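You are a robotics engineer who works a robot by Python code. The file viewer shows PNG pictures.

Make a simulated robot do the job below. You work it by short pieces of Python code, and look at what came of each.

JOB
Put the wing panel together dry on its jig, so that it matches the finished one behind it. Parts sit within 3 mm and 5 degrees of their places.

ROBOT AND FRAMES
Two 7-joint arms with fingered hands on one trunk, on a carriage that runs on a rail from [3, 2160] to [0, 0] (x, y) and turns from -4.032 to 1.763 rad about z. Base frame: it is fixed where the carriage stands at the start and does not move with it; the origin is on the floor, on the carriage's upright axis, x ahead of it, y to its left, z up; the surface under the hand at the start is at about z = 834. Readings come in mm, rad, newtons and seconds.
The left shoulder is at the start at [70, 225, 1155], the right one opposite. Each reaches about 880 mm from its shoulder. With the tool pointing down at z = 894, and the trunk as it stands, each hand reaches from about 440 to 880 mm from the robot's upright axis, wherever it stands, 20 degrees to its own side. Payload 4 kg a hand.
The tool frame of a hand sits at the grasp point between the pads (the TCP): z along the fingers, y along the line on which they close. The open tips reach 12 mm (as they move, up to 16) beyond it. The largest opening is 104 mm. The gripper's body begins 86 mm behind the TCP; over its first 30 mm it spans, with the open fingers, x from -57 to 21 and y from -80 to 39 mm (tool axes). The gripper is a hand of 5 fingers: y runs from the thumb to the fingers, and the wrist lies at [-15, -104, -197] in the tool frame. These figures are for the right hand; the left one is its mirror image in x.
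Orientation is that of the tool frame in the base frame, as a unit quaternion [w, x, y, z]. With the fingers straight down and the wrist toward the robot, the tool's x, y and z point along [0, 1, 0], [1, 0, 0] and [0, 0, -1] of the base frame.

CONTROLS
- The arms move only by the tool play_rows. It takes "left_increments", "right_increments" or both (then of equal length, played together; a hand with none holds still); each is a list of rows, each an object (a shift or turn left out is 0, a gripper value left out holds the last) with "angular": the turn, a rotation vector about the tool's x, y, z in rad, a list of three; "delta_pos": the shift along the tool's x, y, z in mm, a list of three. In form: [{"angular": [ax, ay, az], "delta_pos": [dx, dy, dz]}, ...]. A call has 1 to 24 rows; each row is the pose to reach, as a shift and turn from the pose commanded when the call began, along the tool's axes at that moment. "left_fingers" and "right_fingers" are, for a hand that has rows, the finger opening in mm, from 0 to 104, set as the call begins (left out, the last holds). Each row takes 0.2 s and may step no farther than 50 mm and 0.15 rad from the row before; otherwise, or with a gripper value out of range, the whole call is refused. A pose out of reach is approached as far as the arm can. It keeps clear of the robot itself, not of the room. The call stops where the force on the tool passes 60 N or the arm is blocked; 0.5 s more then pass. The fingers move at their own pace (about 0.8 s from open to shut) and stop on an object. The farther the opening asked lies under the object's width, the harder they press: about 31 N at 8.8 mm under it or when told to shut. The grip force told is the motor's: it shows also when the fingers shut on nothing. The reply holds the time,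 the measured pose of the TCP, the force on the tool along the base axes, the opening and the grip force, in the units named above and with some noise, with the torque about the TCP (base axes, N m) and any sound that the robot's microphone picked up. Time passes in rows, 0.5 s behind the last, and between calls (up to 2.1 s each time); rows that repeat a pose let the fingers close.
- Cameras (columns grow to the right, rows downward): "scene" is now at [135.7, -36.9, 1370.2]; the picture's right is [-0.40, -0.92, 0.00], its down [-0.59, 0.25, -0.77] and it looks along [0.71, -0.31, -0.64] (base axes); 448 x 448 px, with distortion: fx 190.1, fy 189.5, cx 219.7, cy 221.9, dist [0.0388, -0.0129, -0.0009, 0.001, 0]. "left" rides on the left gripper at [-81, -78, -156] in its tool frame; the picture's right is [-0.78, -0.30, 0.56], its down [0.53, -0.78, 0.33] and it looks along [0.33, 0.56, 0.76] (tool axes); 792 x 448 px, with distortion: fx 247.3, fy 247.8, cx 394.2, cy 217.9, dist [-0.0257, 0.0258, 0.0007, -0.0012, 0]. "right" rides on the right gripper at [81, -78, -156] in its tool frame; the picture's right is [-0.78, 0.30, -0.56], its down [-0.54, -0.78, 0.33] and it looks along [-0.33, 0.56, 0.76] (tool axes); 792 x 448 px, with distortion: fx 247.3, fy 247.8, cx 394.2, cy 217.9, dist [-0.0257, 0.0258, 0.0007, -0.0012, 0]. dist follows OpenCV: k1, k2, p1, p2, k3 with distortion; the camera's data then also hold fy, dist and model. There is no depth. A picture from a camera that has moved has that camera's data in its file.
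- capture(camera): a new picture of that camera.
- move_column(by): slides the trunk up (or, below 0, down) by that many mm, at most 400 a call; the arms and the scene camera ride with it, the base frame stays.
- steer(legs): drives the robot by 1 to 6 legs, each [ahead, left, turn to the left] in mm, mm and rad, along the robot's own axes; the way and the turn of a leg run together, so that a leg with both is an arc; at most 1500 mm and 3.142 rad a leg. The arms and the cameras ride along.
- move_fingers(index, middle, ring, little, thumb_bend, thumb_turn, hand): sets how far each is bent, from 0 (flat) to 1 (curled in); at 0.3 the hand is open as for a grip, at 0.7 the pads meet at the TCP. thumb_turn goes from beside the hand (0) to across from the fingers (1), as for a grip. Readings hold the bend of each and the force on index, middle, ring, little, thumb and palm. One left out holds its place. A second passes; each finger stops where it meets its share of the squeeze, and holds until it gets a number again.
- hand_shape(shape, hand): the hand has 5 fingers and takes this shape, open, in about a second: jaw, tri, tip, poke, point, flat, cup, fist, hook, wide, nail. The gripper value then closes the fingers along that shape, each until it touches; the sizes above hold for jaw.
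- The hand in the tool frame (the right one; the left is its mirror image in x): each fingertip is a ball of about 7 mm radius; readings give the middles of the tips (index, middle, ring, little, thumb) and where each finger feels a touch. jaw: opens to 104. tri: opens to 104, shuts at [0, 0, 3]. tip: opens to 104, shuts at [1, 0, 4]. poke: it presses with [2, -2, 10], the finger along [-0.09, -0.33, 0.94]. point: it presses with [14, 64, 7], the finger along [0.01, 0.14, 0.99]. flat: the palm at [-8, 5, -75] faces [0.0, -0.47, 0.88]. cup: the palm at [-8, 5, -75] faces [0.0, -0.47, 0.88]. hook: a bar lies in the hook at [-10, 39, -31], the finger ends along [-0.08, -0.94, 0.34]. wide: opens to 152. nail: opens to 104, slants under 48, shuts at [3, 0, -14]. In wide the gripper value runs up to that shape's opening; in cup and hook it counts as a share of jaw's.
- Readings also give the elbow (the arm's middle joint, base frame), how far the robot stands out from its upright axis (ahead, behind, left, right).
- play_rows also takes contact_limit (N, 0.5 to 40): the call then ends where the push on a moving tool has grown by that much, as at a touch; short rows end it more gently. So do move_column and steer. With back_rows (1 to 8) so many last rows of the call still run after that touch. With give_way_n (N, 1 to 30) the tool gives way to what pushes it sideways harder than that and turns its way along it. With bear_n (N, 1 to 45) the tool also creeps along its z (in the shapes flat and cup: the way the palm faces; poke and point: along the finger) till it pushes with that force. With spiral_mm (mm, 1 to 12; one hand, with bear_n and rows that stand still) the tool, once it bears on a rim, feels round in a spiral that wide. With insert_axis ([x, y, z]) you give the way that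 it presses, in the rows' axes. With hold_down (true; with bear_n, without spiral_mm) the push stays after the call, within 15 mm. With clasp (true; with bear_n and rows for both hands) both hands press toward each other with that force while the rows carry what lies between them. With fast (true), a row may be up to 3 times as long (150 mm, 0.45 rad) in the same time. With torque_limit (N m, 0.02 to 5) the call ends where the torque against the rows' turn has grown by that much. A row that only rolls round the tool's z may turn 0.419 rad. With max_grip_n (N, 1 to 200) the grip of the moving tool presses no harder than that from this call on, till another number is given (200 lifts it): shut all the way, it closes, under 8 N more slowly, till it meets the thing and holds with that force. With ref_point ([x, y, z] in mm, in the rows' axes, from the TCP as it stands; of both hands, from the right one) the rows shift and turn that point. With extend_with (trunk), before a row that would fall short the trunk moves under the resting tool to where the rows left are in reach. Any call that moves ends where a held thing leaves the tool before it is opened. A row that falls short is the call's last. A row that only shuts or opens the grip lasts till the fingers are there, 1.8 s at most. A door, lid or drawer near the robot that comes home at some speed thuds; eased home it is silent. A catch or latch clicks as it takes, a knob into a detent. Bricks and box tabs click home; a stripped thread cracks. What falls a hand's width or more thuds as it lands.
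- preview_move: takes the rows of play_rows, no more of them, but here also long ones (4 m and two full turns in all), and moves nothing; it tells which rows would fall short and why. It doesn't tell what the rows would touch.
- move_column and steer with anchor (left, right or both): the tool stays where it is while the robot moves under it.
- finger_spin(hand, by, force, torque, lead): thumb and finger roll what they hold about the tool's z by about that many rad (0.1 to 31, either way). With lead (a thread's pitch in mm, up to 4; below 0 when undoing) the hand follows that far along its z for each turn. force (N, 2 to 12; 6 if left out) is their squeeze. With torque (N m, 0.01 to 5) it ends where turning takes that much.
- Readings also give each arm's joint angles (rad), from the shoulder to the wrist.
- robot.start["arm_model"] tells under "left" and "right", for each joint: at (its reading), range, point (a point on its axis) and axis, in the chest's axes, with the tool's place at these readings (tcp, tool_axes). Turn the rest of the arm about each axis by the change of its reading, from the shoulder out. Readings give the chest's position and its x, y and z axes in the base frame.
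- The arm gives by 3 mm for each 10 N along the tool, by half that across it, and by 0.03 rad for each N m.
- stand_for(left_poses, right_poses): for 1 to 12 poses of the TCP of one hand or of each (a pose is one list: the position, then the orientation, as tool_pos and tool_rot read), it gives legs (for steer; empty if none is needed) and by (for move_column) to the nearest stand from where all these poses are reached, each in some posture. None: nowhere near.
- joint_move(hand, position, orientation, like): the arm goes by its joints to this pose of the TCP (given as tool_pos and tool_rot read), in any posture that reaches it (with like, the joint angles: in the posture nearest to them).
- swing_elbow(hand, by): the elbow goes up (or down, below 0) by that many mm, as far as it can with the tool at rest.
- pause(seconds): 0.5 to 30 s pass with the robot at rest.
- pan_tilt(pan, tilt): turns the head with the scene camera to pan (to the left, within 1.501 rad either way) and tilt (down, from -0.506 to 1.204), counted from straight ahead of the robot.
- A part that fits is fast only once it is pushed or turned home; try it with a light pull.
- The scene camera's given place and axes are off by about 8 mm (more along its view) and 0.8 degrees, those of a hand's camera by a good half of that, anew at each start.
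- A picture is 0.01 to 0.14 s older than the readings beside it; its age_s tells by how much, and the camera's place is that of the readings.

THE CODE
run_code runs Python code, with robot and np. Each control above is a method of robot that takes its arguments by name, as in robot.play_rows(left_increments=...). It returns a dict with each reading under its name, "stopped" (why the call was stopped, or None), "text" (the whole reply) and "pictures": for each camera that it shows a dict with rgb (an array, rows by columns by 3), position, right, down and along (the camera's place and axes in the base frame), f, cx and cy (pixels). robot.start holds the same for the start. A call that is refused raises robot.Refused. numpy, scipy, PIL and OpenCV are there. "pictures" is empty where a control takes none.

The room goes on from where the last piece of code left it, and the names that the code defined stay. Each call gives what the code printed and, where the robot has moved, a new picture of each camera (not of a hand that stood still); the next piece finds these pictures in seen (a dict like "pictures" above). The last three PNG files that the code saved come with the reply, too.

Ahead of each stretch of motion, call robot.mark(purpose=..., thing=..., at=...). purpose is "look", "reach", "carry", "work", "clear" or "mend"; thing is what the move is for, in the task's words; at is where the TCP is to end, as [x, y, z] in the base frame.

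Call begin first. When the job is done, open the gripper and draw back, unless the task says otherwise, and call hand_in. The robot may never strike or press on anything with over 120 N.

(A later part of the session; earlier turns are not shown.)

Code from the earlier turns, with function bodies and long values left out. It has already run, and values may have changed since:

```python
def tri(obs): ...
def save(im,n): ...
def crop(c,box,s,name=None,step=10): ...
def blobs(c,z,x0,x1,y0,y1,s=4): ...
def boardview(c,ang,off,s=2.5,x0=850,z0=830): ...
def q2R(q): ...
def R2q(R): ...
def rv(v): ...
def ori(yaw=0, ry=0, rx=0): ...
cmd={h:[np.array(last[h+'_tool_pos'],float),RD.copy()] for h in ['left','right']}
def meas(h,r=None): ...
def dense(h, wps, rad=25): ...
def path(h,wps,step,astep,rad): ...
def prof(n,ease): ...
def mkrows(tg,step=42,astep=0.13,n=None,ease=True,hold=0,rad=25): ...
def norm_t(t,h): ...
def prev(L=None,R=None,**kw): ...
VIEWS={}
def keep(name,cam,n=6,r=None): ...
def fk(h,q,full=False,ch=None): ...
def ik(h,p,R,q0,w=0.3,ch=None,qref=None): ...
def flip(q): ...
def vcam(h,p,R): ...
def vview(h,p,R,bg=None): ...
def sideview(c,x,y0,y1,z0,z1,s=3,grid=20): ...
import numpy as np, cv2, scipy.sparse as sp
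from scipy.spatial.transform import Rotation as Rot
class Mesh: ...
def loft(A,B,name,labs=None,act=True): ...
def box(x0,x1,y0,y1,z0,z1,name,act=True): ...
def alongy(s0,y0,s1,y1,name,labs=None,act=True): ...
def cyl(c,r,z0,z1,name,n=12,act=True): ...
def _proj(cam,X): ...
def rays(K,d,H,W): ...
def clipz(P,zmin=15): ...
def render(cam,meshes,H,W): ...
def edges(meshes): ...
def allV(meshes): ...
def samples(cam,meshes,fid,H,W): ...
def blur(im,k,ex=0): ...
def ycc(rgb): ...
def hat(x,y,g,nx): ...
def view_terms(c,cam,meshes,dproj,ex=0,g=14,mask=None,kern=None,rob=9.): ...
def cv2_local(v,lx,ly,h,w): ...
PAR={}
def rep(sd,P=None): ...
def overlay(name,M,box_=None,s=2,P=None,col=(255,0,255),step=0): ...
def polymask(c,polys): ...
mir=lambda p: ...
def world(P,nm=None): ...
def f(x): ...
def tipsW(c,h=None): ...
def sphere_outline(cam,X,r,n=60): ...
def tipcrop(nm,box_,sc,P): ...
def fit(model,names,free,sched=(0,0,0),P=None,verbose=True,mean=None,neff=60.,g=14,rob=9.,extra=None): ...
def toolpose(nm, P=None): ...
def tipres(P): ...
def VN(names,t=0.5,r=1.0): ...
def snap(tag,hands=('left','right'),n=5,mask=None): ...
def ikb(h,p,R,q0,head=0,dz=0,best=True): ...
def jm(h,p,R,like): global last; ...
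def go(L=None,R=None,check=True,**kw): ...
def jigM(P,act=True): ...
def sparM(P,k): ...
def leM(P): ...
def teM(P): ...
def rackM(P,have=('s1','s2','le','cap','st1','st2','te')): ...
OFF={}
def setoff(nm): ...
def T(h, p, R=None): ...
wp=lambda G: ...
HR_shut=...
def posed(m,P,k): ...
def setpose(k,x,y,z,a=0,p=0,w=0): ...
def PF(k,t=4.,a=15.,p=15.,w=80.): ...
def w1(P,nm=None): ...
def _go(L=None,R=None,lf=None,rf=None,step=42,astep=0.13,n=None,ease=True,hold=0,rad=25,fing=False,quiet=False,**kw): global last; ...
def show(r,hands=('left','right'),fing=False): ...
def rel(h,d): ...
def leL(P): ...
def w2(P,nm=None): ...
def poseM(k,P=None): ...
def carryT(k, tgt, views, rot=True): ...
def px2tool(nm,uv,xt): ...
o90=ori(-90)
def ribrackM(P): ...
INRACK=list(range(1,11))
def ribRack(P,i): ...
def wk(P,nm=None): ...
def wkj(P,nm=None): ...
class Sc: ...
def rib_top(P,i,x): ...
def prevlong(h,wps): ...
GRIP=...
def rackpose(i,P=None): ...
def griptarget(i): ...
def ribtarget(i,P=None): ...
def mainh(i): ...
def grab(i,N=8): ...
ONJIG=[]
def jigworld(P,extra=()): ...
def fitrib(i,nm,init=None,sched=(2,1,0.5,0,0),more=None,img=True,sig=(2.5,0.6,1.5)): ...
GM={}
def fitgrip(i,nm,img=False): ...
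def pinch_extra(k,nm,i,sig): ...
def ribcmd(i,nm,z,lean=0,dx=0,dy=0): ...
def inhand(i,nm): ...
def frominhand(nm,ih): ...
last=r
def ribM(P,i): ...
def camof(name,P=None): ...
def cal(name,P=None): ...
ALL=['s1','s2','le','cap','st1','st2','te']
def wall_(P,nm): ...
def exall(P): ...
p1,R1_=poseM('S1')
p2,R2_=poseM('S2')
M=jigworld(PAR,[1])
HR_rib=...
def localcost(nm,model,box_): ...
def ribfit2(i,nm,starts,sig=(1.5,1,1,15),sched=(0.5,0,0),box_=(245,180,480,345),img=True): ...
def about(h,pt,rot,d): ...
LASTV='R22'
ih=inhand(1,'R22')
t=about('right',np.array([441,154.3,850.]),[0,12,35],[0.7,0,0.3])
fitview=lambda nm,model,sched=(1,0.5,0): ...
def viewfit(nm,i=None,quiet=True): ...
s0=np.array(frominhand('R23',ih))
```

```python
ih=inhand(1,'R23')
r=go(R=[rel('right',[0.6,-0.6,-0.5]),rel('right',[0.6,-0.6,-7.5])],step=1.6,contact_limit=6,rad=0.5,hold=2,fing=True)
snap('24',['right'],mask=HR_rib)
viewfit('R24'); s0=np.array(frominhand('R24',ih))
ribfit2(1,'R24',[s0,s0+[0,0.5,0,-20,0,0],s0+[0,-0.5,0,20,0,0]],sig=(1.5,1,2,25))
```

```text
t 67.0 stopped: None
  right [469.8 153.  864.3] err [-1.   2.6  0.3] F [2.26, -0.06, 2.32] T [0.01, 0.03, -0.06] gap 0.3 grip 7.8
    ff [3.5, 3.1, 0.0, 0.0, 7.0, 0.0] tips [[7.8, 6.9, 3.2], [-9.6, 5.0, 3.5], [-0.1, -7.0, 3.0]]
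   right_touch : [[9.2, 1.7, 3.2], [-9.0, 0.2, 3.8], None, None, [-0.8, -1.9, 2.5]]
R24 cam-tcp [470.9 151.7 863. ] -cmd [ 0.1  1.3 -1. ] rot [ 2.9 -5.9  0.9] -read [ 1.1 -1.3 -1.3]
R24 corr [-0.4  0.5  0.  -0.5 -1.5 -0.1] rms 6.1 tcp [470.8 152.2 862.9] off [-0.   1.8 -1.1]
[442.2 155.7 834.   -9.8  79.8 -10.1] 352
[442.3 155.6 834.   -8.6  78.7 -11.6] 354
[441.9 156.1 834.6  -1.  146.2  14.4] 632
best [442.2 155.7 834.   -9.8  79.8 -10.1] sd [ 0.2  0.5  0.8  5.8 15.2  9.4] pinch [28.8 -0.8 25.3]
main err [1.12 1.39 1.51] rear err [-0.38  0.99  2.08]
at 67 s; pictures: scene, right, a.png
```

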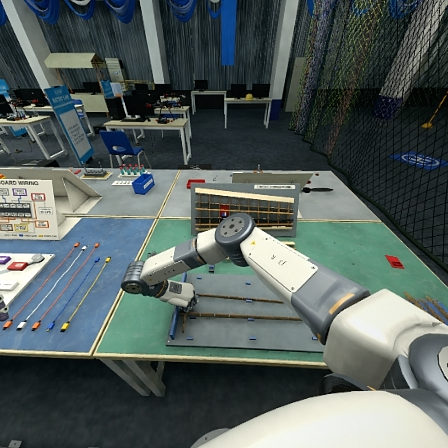

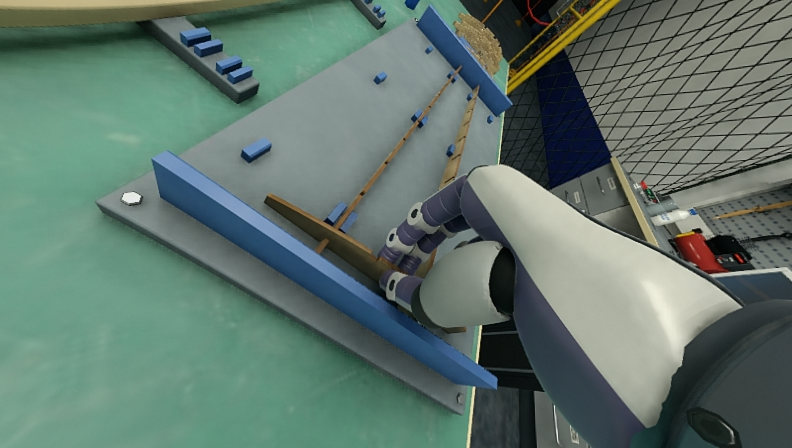

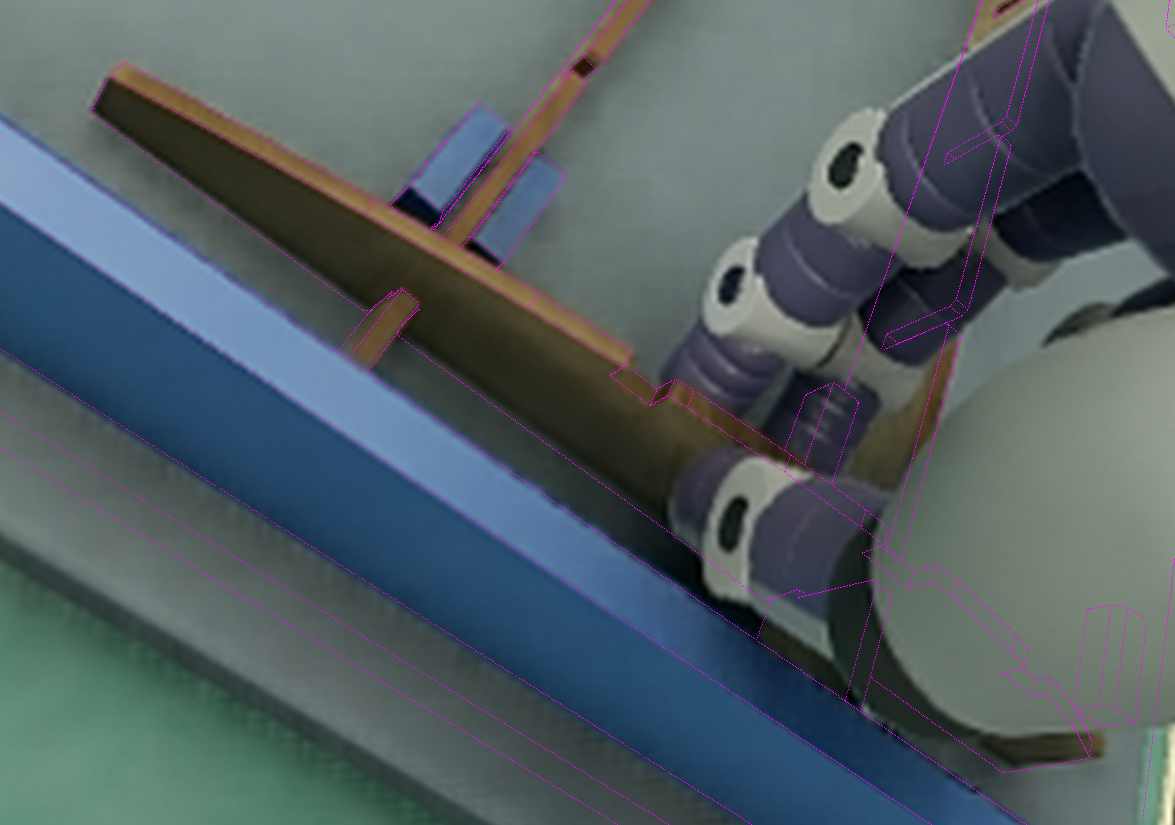

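```python
ih=inhand(1,'R24')
r=go(R=rel('right',[0.9,-0.3,-2.2]),n=2,hold=1,contact_limit=5)
robot.mark(purpose='clear',thing='rib R1',at=(cmd['right'][0]+[0,-2,50]).tolist())
r=go(R=rel('right',[0,-0.8,0.5]),rf=7.5,n=2,fing=True)
snap('25',['right'],mask=HR_rib); VIEWS['R25']['mask']=polymask(VIEWS['R25'],[HR_rib,HR_shut[:6]+[(430,300),(380,300),(374,280)]])
viewfit('R25'); tg,yw=ribtarget(1)
GM[1]=(np.array([29.,0,25.8]),np.array([0,0,0.]))
ribfit2(1,'R25',[(442.3,154.5,832.7,-5,p_,0) for p_ in (0,40)],sig=(5,5,1.5,25))
```

```text
t 67.8 stopped: None
  right [469.1 153.4 862.8] err [-2.6  3.3  1. ] F [0.8, 0.0, 6.5] T [0.03, -0.01, -0.03] gap 0.9 grip 8.2
   right_touch : [[9.2, 1.9, 3.3], [-9.3, -1.3, 2.4], None, None, [-0.5, -3.4, 2.5]]
t 70.1 stopped: None
  right [470.2 151.4 861.8] err [-1.5  2.1 -0.5] F [-0.2, -0.7, -0.2] T [0.05, 0.02, -0.01] gap 6.8 grip 0.0
    ff [0.0, 0.0, 0.0, 0.1, 0.8, 0.1] tips [[8.8, 10.7, 4.3], [-8.8, 7.5, 3.9], [-0.8, -11.2, 2.1]]
   right_touch : [None, None, None, None, [1.2, -28.0, -11.3]]
R25 cam-tcp [470.1 150.4 860.8] -cmd [-1.6  1.2 -1.5] rot [ 5.2 -3.8  0.9] -read [-0.1 -1.  -1. ]
R25 corr [ 0.3  0.9  0.3 -1.6 -2.8  0.9] rms 6.2 tcp [470.9 151.  861. ] off [-0.8  1.7 -1.2]
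[442.2 153.5 831.9   8.6  -5.9  -1.6] 537
[442.5 154.4 831.6   0.1 116.  -20. ] 414
best [442.5 154.4 831.6   0.1 116.  -20. ] sd [ 0.3  0.6  1.1  7.5 18.  12.9] pinch [28.9  0.  25.6]
main err [ 1.36  0.13 -0.97] rear err [-0.14  0.38  0.36]
at 70 s; pictures: scene, right, a.png
```

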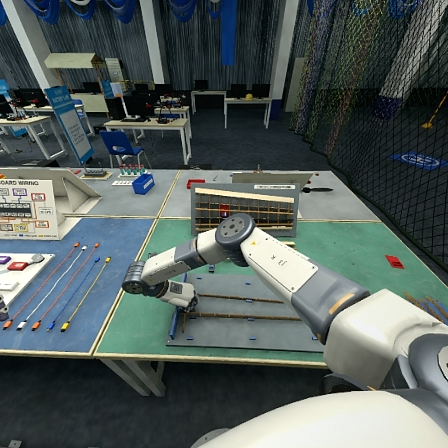

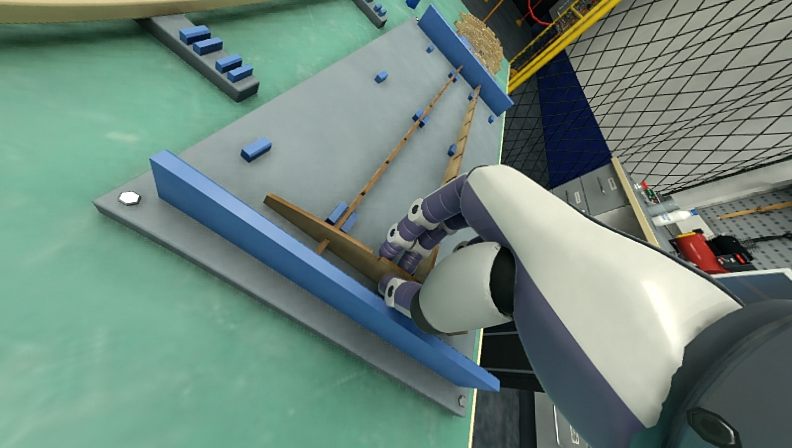

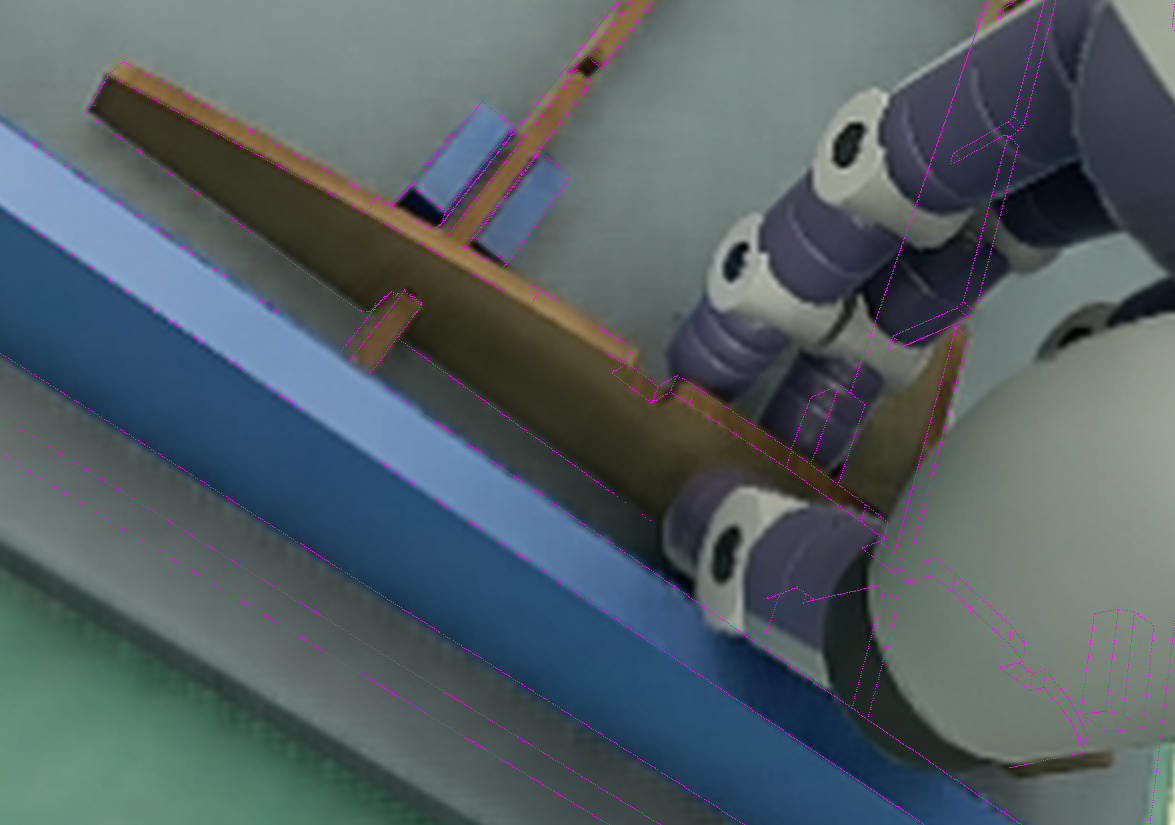

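```python
GRIP.update({2:(28,23.),3:(27,22.),4:(26,21.),5:(25,20.),6:(23.5,19.),7:(22,18.3),8:(21,17.7),9:(20,17.2),10:(19,16.8)})
def ribtarget(i,P=None):
    P=P or PAR; s=(5.5-i)*P['pit']
    p1,R1_=poseM('S1');p2,R2_=poseM('S2')
    a=p1+R1_@[0,s,7]; b=p2+R2_@[0,s/np.cos(0.0576),7]
    yaw=np.arctan2(b[1]-a[1],b[0]-a[0]); x=b[0]-(P['d0']+P['d1']*1e-3*s)+0.1
    return np.array([x,a[1],(P['S1_z']+P['S2_z'])/2]),yaw*1e3
setpose('B1',442.4,154.3,832.7,-5,30,0); ONJIG=[1]; INRACK.remove(1)
ROFF=np.array([2.2,1.2,1.5]); NV=[26]
def nsnap(mask=None):
    nm=snap(str(NV[0]),['right'],mask=mask)[0]; NV[0]+=1; return nm
def rackfit(nm,skip=None):
    c=VIEWS[nm]; full=c['mask']
    if skip: m=full.copy(); cv2.line(m,(262,200),(470,330),0,36); c['mask']=m
    model=lambda P,n=None: ribrackM(P)+[ribRack(P,j) for j in INRACK if j!=skip]
    sd=fit(model,[nm],VN([nm],1.5,3.),sched=(1.5,0.5,0),neff=100,verbose=False); c['mask']=full
    setoff(nm); print(nm,'corr',np.round([PAR[k] for k in sd],1),'rms',c['_T']['rms'][0].round(1),'tcp',toolpose(nm)[0].round(1),'off',OFF['right'][0].round(1))
def torack(i,rf=None):
    p=cmd['right'][0]; g=griptarget(i)-ROFF; zt=893.
    robot.mark(purpose='reach',thing='rib R%d'%i,at=g.tolist())
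    r=go(R=[(np.r_[p[:2],p[2]+24],None),(np.r_[p[0],p[1]-12,zt+6],o90 if abs(p[1]-g[1])<250 else None),(np.r_[g[0],g[1]+30,zt+4],o90),(g+[0,0,24],o90)],step=45,rad=18,rf=rf)
    nm=nsnap(); rackfit(nm); print('grip target',griptarget(i).round(1)); return nm
nm=torack(2)
```

```text
t 75.0 stopped: None
  right [ 470.2 -662.3  876.3] err [ 2.2  0.7 -4.3] F [-0.3, -0.7, -0.2] T [0.01, 0.0, 0.0] gap 6.7 grip 0.0
R26 cam-tcp [ 470.7 -664.6  876.5] -cmd [ 2.7 -1.6 -4.1] rot [ 4.1 -2.5  3.2] -read [ 0.5 -2.3  0.2]
R26 corr [-0.2 -0.8 -2.4  5.7  5.   0.2] rms 6.7 tcp [ 469.7 -664.5  874.1] off [ 1.7 -1.5 -6.5]
grip target [ 470.2 -661.8  858.1]
at 75 s; pictures: scene, right
```

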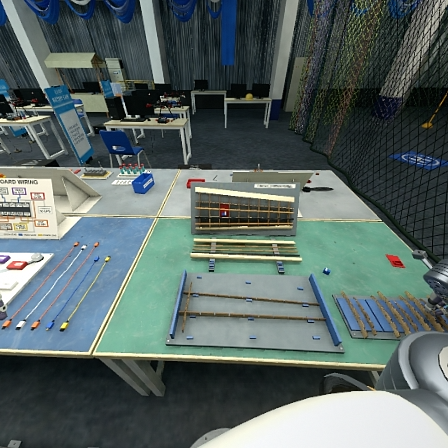

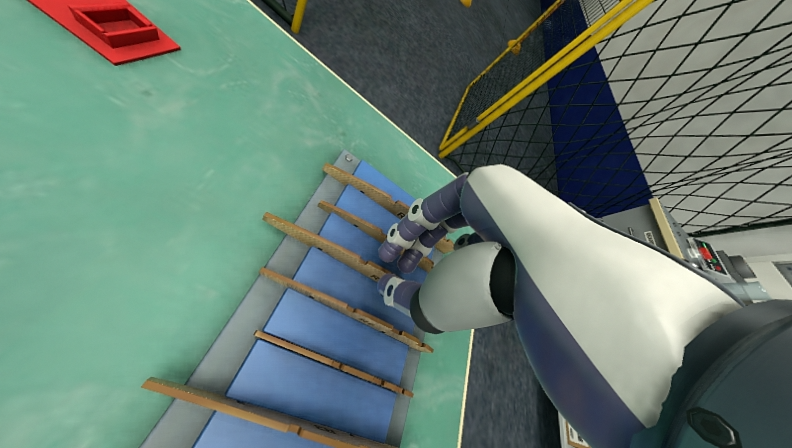

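```python
def wall2(P,nm):
    n=int(nm[1:])
    if n in (14,15,16): return ribrackM(P)+[ribRack(P,i) for i in range(1,11)]
    if n==26: return ribrackM(P)+[ribRack(P,i) for i in range(2,11)]
    M=jigM(P)+rackM(P,ALL[3:])+posed(sparM(P,1),P,'S1')+posed(leL(P),P,'LE')+posed(sparM(P,2),P,'S2')
    return M+posed(ribM(P,1),P,'H%d'%n)
wall2.perview=True
setpose('H25',442.4,154.4,832.7,-5,50,0);setpose('H23',441.8,155.3,841.6,-1.6,45,-8)
VS=['R14','R15','R16','R26','R18','R20','R23','R25']
F=VN(VS,1.0,2.); F.update(dict(kz=1.5,kx=1.,ky0=1,kp=.2,kyaw=1,kh=1,kg=.3,un=1,ut=1,u1=1,u2=1,d0=1.,d1=2.,dm=1.,bsw2=.5,bsd=.5,ks=.02,kbx0=1,kbx1=1,kx0=1,kx1=1,ke1=2,n1w=.5,n2d=.5,n1d=.5,ncw=.5,ncd=.5))
F.update({'H%d'%j:1.5 for j in range(10)}); F.update({k:v for n in ('H18','H20','H23') for k,v in PF(n,3,20,30,8).items()}); F.update(H25_x=1,H25_y=.5,H25_a=8,H25_p=15)
F.update({'q%d%s'%(i,a):s_ for i in range(1,11) for a,s_ in [('x',.5),('y',.3),('p',10.)]})
def ex2(P):
    r=[]
    for n in (18,20,23):
        p,R=poseM('H%d'%n,P); tp,tR=toolpose('R%d'%n,P); g=R.T@(tp+tR@np.array([0,-0.7,3.4])-p); r.append(g[1]/0.7)
    return np.array(r)
mean={'q%d%s'%(i,a):0 for i in range(1,11) for a in 'xyp'}; mean.update(H25_p=40)
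sd=fit(wall2,VS,F,sched=(0.5,0,0,0),extra=ex2,neff=100,verbose=2,mean=mean); rep({k:v for k,v in sd.items() if k[0]!='q'})
setoff('R26');print(toolpose('R26')[0],OFF['right'][0],griptarget(2))
```

```text
0 [('R14', 34516, 6.1), ('R15', 34082, 6.0), ('R16', 25418, 6.2), ('R26', 21478, 6.5), ('R18', 33647, 6.1), ('R20', 35871, 6.2), ('R23', 34720, 6.3), ('R25', 34309, 6.3)] max step q1p 4.72
0 [('R14', 34474, 6.0), ('R15', 33997, 6.0), ('R16', 25347, 6.2), ('R26', 21479, 6.5), ('R18', 33661, 6.1), ('R20', 35858, 6.2), ('R23', 34689, 6.2), ('R25', 34329, 6.1)] max step q9p 2.47
0 [('R14', 34448, 6.1), ('R15', 33981, 6.0), ('R16', 25333, 6.2), ('R26', 21464, 6.5), ('R18', 33677, 6.1), ('R20', 35843, 6.2), ('R23', 34653, 6.2), ('R25', 34319, 6.1)] max step q5p 2.32
R14.tx 0.21(0.50), R14.ty 0.70(0.49), R14.tz -0.46(0.51), R14.rx -1.17(0.91), R14.ry 0.49(1.48), R14.rz 2.32(0.80), R15.tx 1.34(0.50), R15.ty 0.33(0.49), R15.tz 2.25(0.51), R15.rx -1.75(0.94), R15.ry -0.92(1.48), R15.rz -1.10(0.80), R16.tx -0.69(0.45), R16.ty -0.43(0.48), R16.tz 1.24(0.50), R16.rx -0.76(0.84), R16.ry -0.13(1.48), R16.rz -1.40(0.78), R26.tx -0.81(0.45), R26.ty -0.39(0.57), R26.tz -3.13(0.52), R26.rx 2.51(1.56), R26.ry 2.67(1.67), R26.rz 1.03(0.83), R18.tx -0.03(0.15), R18.ty -0.64(0.05), R18.tz 0.06(0.13), R18.rx 0.24(0.32), R18.ry -0.73(0.56), R18.rz -0.20(0.28), R20.tx -0.39(0.14), R20.ty 0.07(0.04), R20.tz 0.87(0.13), R20.rx 1.76(0.30), R20.ry -0.54(0.53), R20.rz -0.13(0.25), R23.tx 0.55(0.12), R23.ty 0.15(0.04), R23.tz 0.48(0.11), R23.rx 0.22(0.27), R23.ry -1.50(0.47), R23.rz 0.56(0.25), R25.tx 0.47(0.12), R25.ty 0.94(0.03), R25.tz 0.88(0.11), R25.rx -0.43(0.27), R25.ry -1.83(0.48), R25.rz 1.14(0.27), kz 832.17(0.65), kx 442.39(0.43), ky0 -428.06(0.47), kp 33.38(0.07), kyaw -1.86(0.71), kh 7.43(0.17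), kg 5.72(0.05), un -45.15(0.34), ut 104.51(0.31), u1 -26.71(0.32), u2 39.69(0.25), d0 64.73(0.32), d1 56.38(1.10), dm 0.15(0.29), bsw2 4.43(0.27), bsd 8.69(0.27), ks 0.87(0.01), kbx0 416.80(0.38), kbx1 523.38(0.36), kx0 398.04(0.42), kx1 542.16(0.37), ke1 34.00(0.85), n1w 7.12(0.18), n2d 3.91(0.27), n1d 3.98(0.37), ncw 9.91(0.29), ncd 4.69(0.31), H0 16.28(0.54), H1 19.76(0.52), H2 24.55(0.41), H3 25.83(0.36), H4 25.94(0.33), H5 25.42(0.31), H6 23.93(0.25), H7 20.68(0.20), H8 16.37(0.19), H9 8.49(0.19), H18_x 439.08(0.43), H18_y 159.84(0.59), H18_z 859.83(1.08), H18_a -50.40(5.80), H18_p 51.66(13.45), H18_w -0.93(7.35), H20_x 438.67(0.41), H20_y 153.75(0.65), H20_z 860.35(1.05), H20_a -29.63(6.15), H20_p 53.31(15.37), H20_w -1.31(7.32), H23_x 441.81(0.39), H23_y 155.12(0.54), H23_z 841.21(0.85), H23_a -1.78(5.06), H23_p 39.73(12.49), H23_w -7.51(6.89), H25_x 442.74(0.38), H25_y 153.91(0.28), H25_a -7.50(2.39), H25_p 68.44(9.35)
[ 469.602 -664.694  873.365] [ 1.598 -1.677 -7.23 ] [ 470.102 -662.435  858.675]
at 75 s; pictures: none, as the robot has not moved
```

```python
cmd['right'][1]=rv([0.003,-0.003,0.003])@cmd['right'][1]
def grab(i,N=8):
    t=T('right',griptarget(i),o90); p=cmd['right'][0]
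    robot.mark(purpose='reach',thing='rib R%d'%i,at=t[0].tolist())
    r=go(R=[(np.r_[t[0][:2],max(min(p[2]-1,t[0][2]+18),t[0][2]+13)],o90),t],step=6,contact_limit=4,rad=2,quiet=True)
    if r['stopped']: show(r,['right']); return None
    r=go(R=rel('right',[0,0,0]),rf=0,n=1,max_grip_n=N,fing=True)
    nm=nsnap(); rackfit(nm,skip=i); tp,tR=toolpose(nm); g=tp+tR@np.array([0,-0.7,3.4])-rackpose(i)
    GM[i]=(np.array([g[0],0,g[2]]),np.array([0,0,Rot.from_matrix((tR@o90.T).T).as_euler('ZXY')[2]*1e3])); print('grip at',g.round(1),GM[i][1].round(1)); return nm
JOFF=np.array([0.5,1.5,0.]); INHE=np.array([-45.,50.])
def tohover(i,lean=0.,dz=7.):
    tg,yw=ribtarget(i); g=GM[i][0]; Rr=rv([0,0,yw*1e-3])@rv([lean*1e-3,0,0])
    Rh=Rr@(rv([0,0,INHE[0]*1e-3])@rv([INHE[1]*1e-3,0,0])).T@o90
    tcp=tg+[0,0,max(mainh(i),14)+dz]+Rr@g-Rh@np.array([0,-0.7,3.4]); hov=tcp-JOFF
    robot.mark(purpose='carry',thing='rib R%d'%i,at=hov.tolist())
    p=cmd['right'][0]; zt=833+47+g[2]+3.4-JOFF[2]
    r=go(R=[rel('right',[0,0,20]),(np.r_[p[0],p[1]+22,zt+3],None),(np.r_[hov[0],hov[1]-22,zt],Rh),(hov,Rh)],step=45,rad=18)
    nm=nsnap(HR_rib); viewfit(nm); setoff(nm)
    tp,tR=toolpose(nm); starts=[]
    for da in (0,-30,30):
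        Rr=tR@o90.T@rv([0,0,(INHE[0]+da)*1e-3])@rv([INHE[1]*1e-3,0,0]); starts.append(list(tp+tR@np.array([0,-0.7,3.4])-Rr@(g+[0,-0.5,0]))+list(Rot.from_matrix(Rr).as_euler('ZXY')*1e3))
    ribfit2(i,nm,starts,sig=(1.,0.8,0.8,6),sched=(1,0.5,0,0))
    p,R=poseM('B%d'%i); print('in hand',(Rot.from_matrix((tR@o90.T).T@R).as_euler('ZXY')*1e3).round(0)); return nm
nm=grab(2)
if nm:
    INRACK.remove(2); JOFF=np.array([0.,0.5,-2.5]); nm=tohover(2)
```

```text
t 77.2 stopped: None
  right [ 470.5 -659.8  860.8] err [ 2.   1.  -5.1] F [0.06, -2.02, 0.41] T [-0.04, 0.03, 0.01] gap 0.3 grip 8.1
    ff [5.1, 4.2, 0.0, 0.1, 6.0, 0.1] tips [[8.8, 7.2, 3.7], [-7.8, 6.8, 3.2], [0.6, -7.1, 1.9]]
   right_touch : [[8.8, 1.7, 4.9], [-8.5, 1.2, 5.1], None, None, [0.1, -0.8, 3.9]]
R27 cam-tcp [ 470.9 -661.6  861.5] -cmd [ 2.4 -0.8 -4.4] rot [ 1.9 -2.4  2.2] -read [ 0.4 -1.8  0.7]
R27 corr [ 0.1  0.5 -1.2  0.6  5.9  1.2] rms 6.8 tcp [ 470.2 -661.1  860.7] off [ 1.7 -0.3 -5.2]
grip at [28.1  1.5 25.1] [ 0.   0.  -3.5]
t 81.8 stopped: None
  right [471.2 105.1 892.5] err [ 0.6  2.  -3.5] F [-0.1, -0.9, -0.2] T [-0.01, 0.01, 0.03] gap 0.0 grip 8.2
R28 cam-tcp [468.8 102.8 891.1] -cmd [-1.8 -0.3 -4.9] rot [2.  3.9 1.7] -read [-2.4 -2.3 -1.4]
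R28 corr [ 0.8  1.1 -2.  -5.5 -0.7 -0.6] rms 8.5 tcp [469.6 103.2 889.5] off [-0.9  0.  -6.5]
[442.2 101.1 861.   31.  -72.6   1.6] 1213
[442.2 102.3 860.9  -1.7 -61.3  -0.2] 1213
[442.3 100.1 861.1  60.  -81.2   3.1] 1215
best [442.2 102.3 860.9  -1.7 -61.3  -0.2] sd [ 0.5  1.9  0.8 22.6 54.   5.9] pinch [27.4 -0.1 25.2]
main err [ 1.19 -2.   28.36] rear err [-0.31 -1.7  28.19]
in hand [-43.  -8.  -4.]
at 82 s; pictures: scene, right, a.png
```

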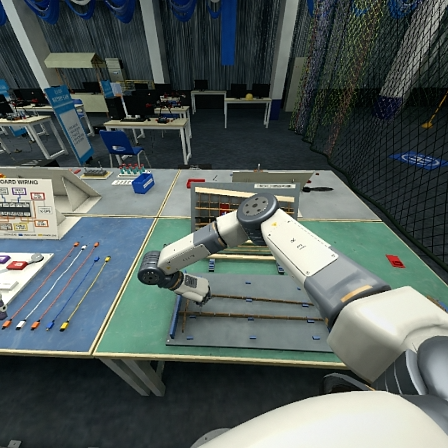

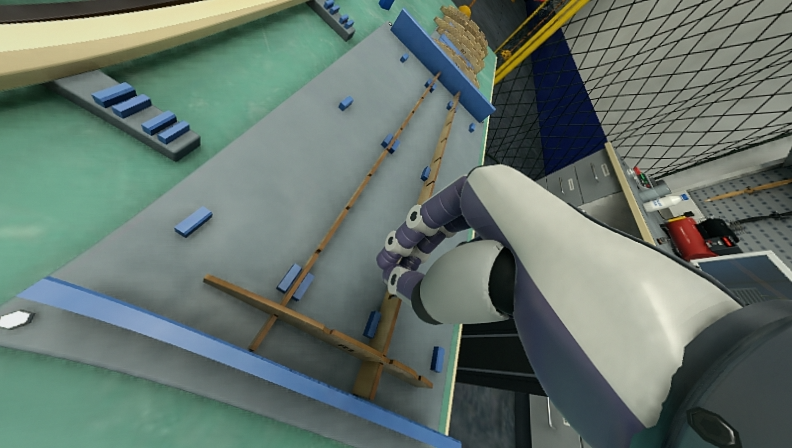

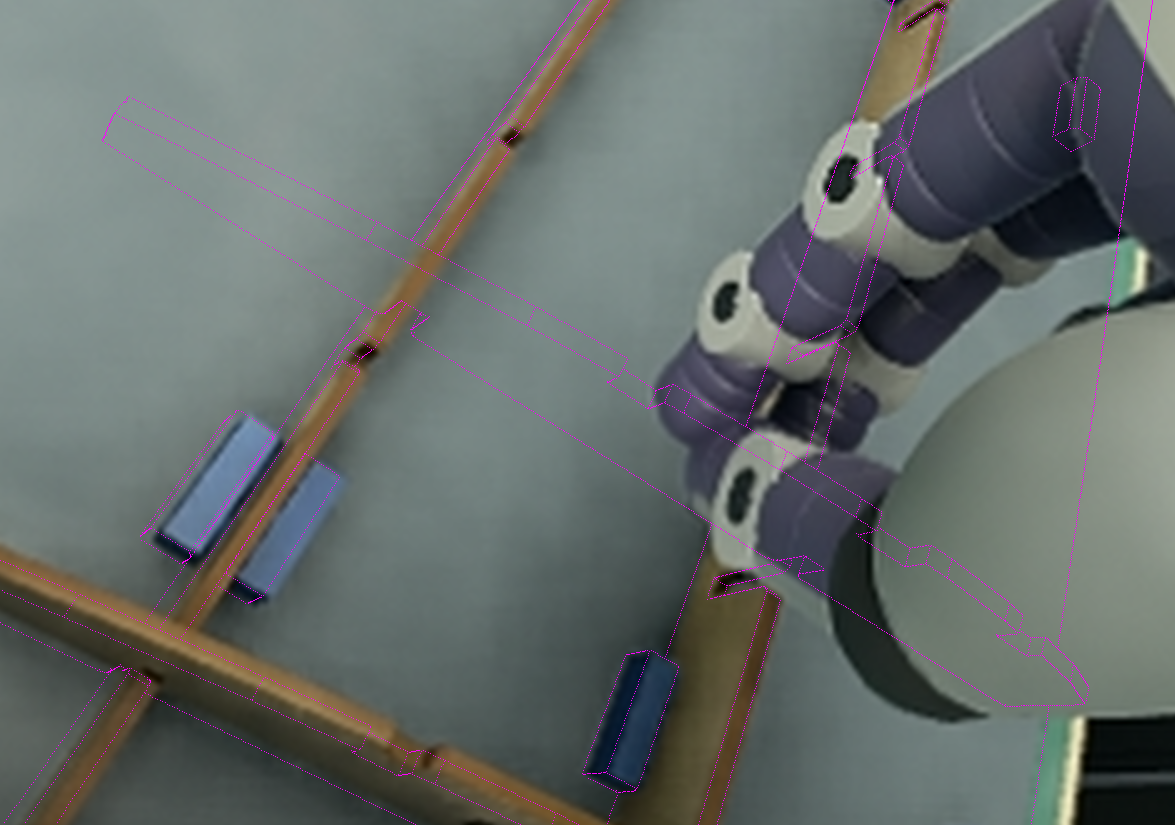

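```python
print(last['text'][-900:])
Sx=keep('Sx','scene')
save(np.vstack([np.hstack([crop(VIEWS['R27'],(335,215,455,315),6),crop(VIEWS['R17'],(335,215,455,315),6)]),np.hstack([crop(Sx,(328,260,448,360),6),crop(VIEWS['R28'],(420,0,510,75),8)])]),'a.png')
```

```text
, 565.2, 1298.5]
right_tool_pos: [471.2, 105.1, 892.5]
right_tool_rot: [0.024, 0.999, 0.022, -0.003]
right_ft_force: [-0.1, -0.9, -0.2]
right_torque: [-0.01, 0.01, 0.03]
right_finger_gap: 0.0
right_grip_force: 8.2
right_shape: tri
right_bend: [0.71, 0.71, 1.0, 1.0, 0.72, 1.0]
right_finger forces: [0.0, 0.0, 0.0, 0.1, 0.1, 0.1]
right_fingertips: [[9.0, 4.2, 3.4], [-8.7, 3.6, 2.9], [-25.0, -5.4, -65.5], [-36.5, -6.3, -69.8], [0.6, -3.7, 2.2]]
right_joint angles: [1.463, 0.155, -2.042, 1.415, -1.527, 1.761, 0.106]
right_elbow: [479.0, -64.3, 1237.1]
right joints allow a turn about the tool's z of: [2.967, -2.967]
trunk travel left (down, up): [-778.0, 162.0]
robot x, y, heading: [-1.0, 0.3, 0.444]
stands out: [1129.0, 228.0, 2207.0, 334.0]
chest position: [-0.7, -0.0, 1284.0]
chest axes: [[0.9052, 0.425, -0.0001], [-0.425, 0.9052, 0.0001], [0.0001, 0.0, 1.0]]
head pan, tilt: [-0.407, 0.691]
at 82 s; pictures: a.png
```

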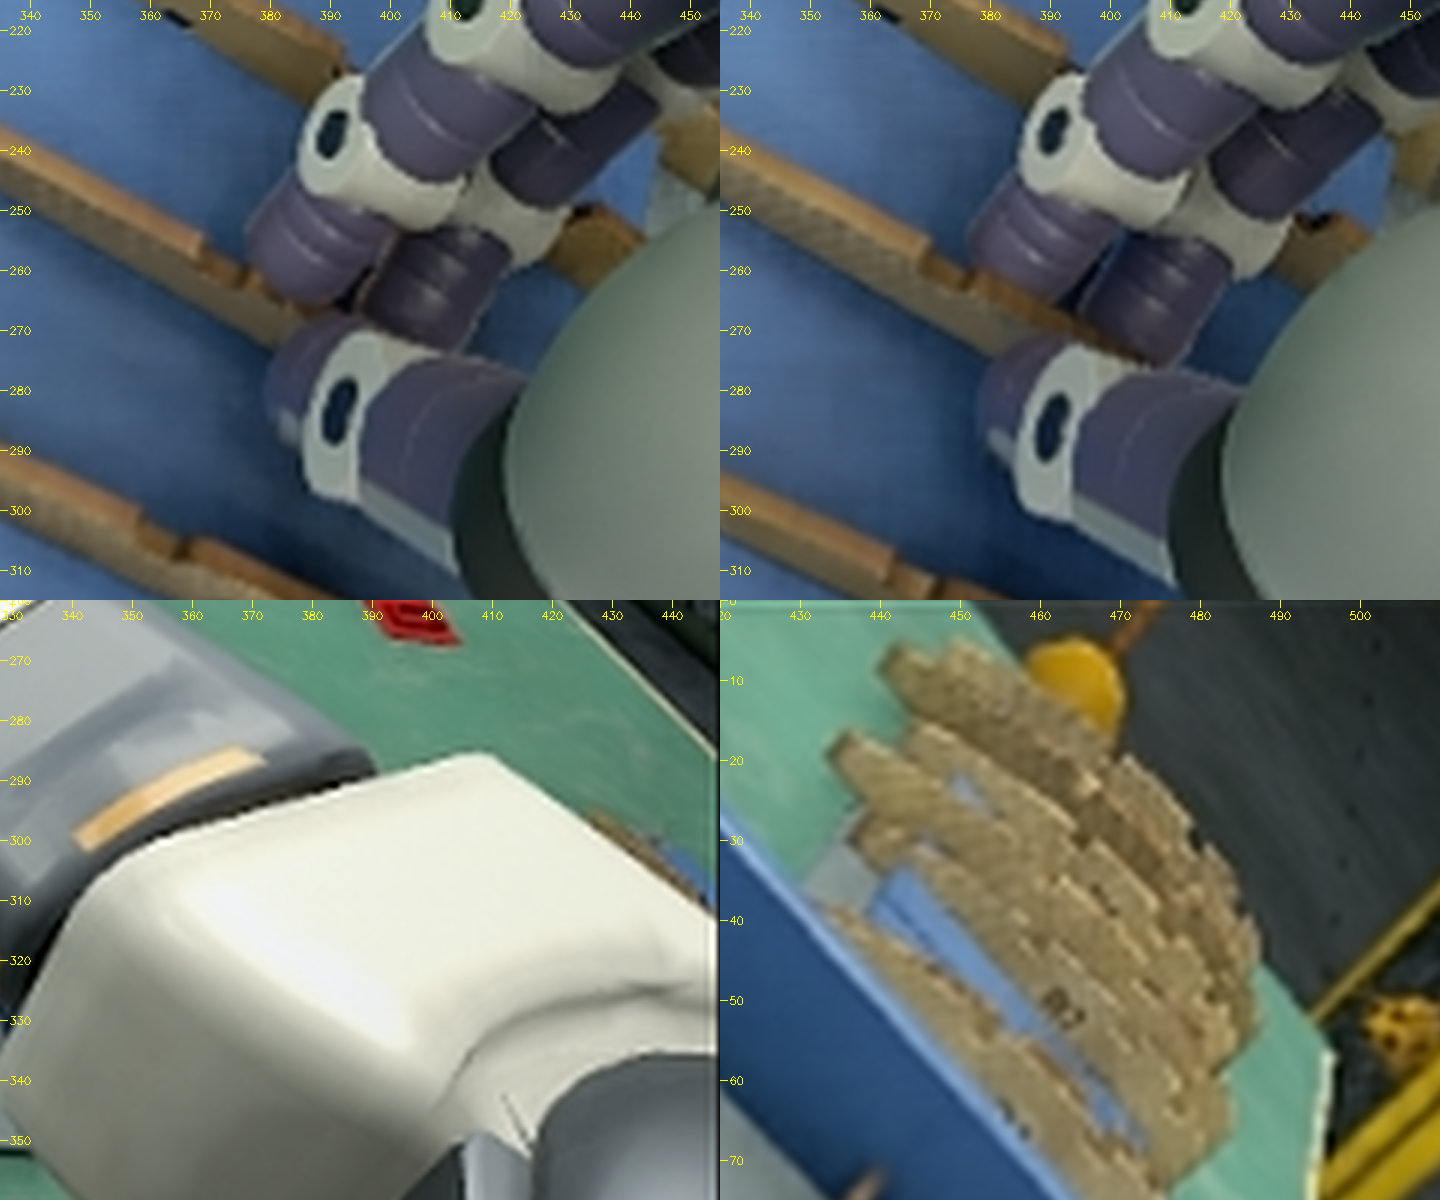

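```python
def model27(P,n=None): return ribrackM(P)+[ribRack(P,j) for j in INRACK if j!=2]+posed(ribM(P,2),P,'H27')
res=[]
for lean in (-120,-200,-280):
  for dz in (0,):
    p=rackpose(2); setpose('H27',p[0],p[1]+lean*0.003,p[2]+dz,-2,lean,0)
    F={'H27_x':1,'H27_y':2,'H27_z':.5,'H27_a':40,'H27_p':100,'H27_w':4}
    sd=fit(model27,['R27'],F,sched=(0.5,0,0),neff=100,verbose=False); cost=localcost('R27',model27,(245,180,480,345))
    v=[PAR['H27_'+a] for a in 'xyzapw']; res.append((cost,v)); print(np.round(v,1),cost)
setpose('H27',*min(res)[1]); print(rackpose(2))
p,R=poseM('H27'); tp,tR=toolpose('R27'); print((R.T@(tp+tR@np.array([0,-0.3,3.4])-p)).round(1))
im=overlay('R27',model27(PAR),(245,180,445,330),7); cam=camof('R27')
for X in (tp+np.array(VIEWS['R27']['rd']['right_fingertips'])@tR.T)[[0,1,4]]:
    for q in sphere_outline(cam,X,7): cv2.circle(im,tuple(np.int32((q-[245,180])*7)),1,(0,255,255),-1)
save(im,'a.png')
```

```text
[ 441.7 -662.3  832.1   -9.2 -143.6    0.6] 1694.1148709270465
[ 441.7 -661.6  832.1  -14.  -137.7    0.4] 1704.385075069676
[ 441.6 -660.   832.1  -35.2 -251.6   -0.2] 1910.0449309423548
[ 442.102 -661.883  832.175]
[28.5 -1.9 25.2]
at 82 s; pictures: a.png
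```

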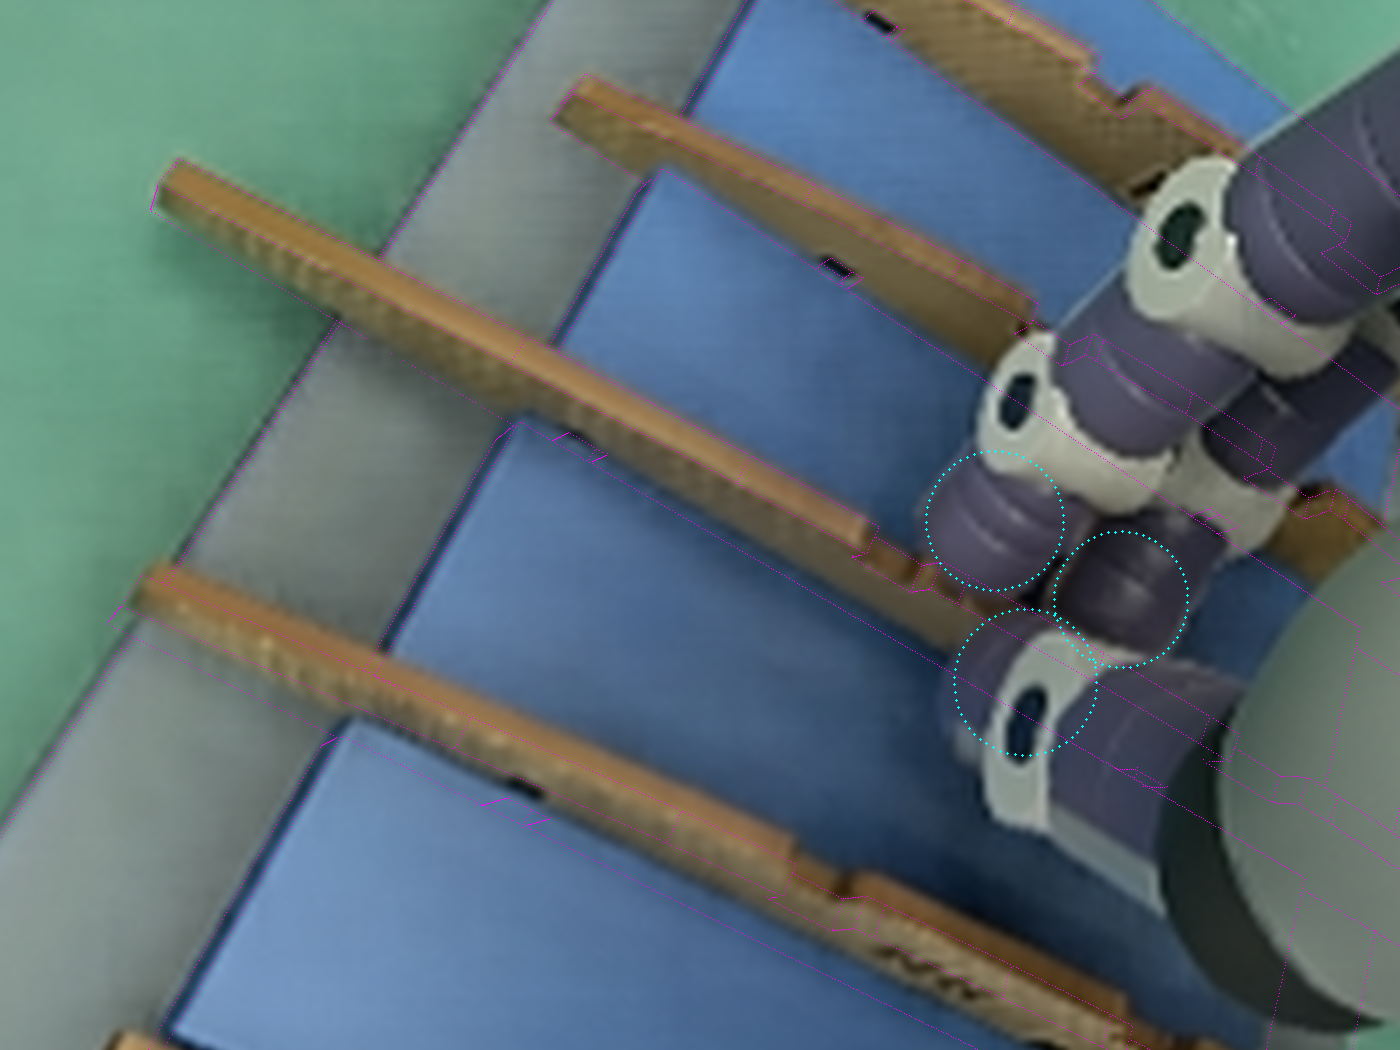

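```python
def vcost(nm,model):
    c=VIEWS[nm]; T=view_terms(c,camof(nm),model(PAR),None,0,g=20,mask=c['mask'],rob=1e3); return float(np.sqrt((T['res']**2).sum(1).mean()))
def viewms(nm,model,starts=((0,0,0),),sched=(3,2,1,0.5,0),t=3.,r=4.):
    best=None; keys=list(VN([nm]))
    for s_ in starts:
        for k,v in zip(keys,list(s_)+[0,0,0]): PAR[k]=float(v)
        fit(model,[nm],VN([nm],t,r),sched=sched,neff=100,verbose=False); v=[PAR[k] for k in keys]; c_=vcost(nm,model); print(' ',nm,np.round(v,1),round(c_,2))
        if best is None or c_<best[0]: best=(c_,v)
    for k,v in zip(keys,best[1]): PAR[k]=v
    return best[0]
m26=lambda P,n=None: ribrackM(P)+[ribRack(P,j) for j in range(2,11)]
viewms('R26',m26,[(0,0,0),(0,0,4),(0,3,3),(0,-3,3)])
viewms('R27',model27,[(0,0,0),(0,0,4),(0,3,3),(0,-3,3)])
save(np.vstack([overlay('R26',m26(PAR),(130,140,470,448),3),overlay('R27',model27(PAR),(130,140,470,448),3)]),'a.png')
```

```text
R26 [ 1.   2.3 -2.4 -2.1 12.2  3.4] 12.87
  R26 [-0.1 -0.3 -0.3 11.   4.7  4.5] 12.53
  R26 [-1.1  4.8  1.7 -2.5 -2.4  0.4] 8.16
  R26 [ 0.4 -2.2 -0.7 -1.9  7.8  3.8] 12.52
  R27 [-0.1  2.4 -2.2 -9.6  5.3  2.2] 13.4
  R27 [ 0.4  1.4 -1.8 -4.3  8.   2.3] 13.05
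  R27 [-1.4  2.9  2.4  0.7 -6.  -1.3] 8.5
  R27 [ 1.  -3.8 -2.1  7.4 11.9 -0.9] 13.16
at 82 s; pictures: a.png
```

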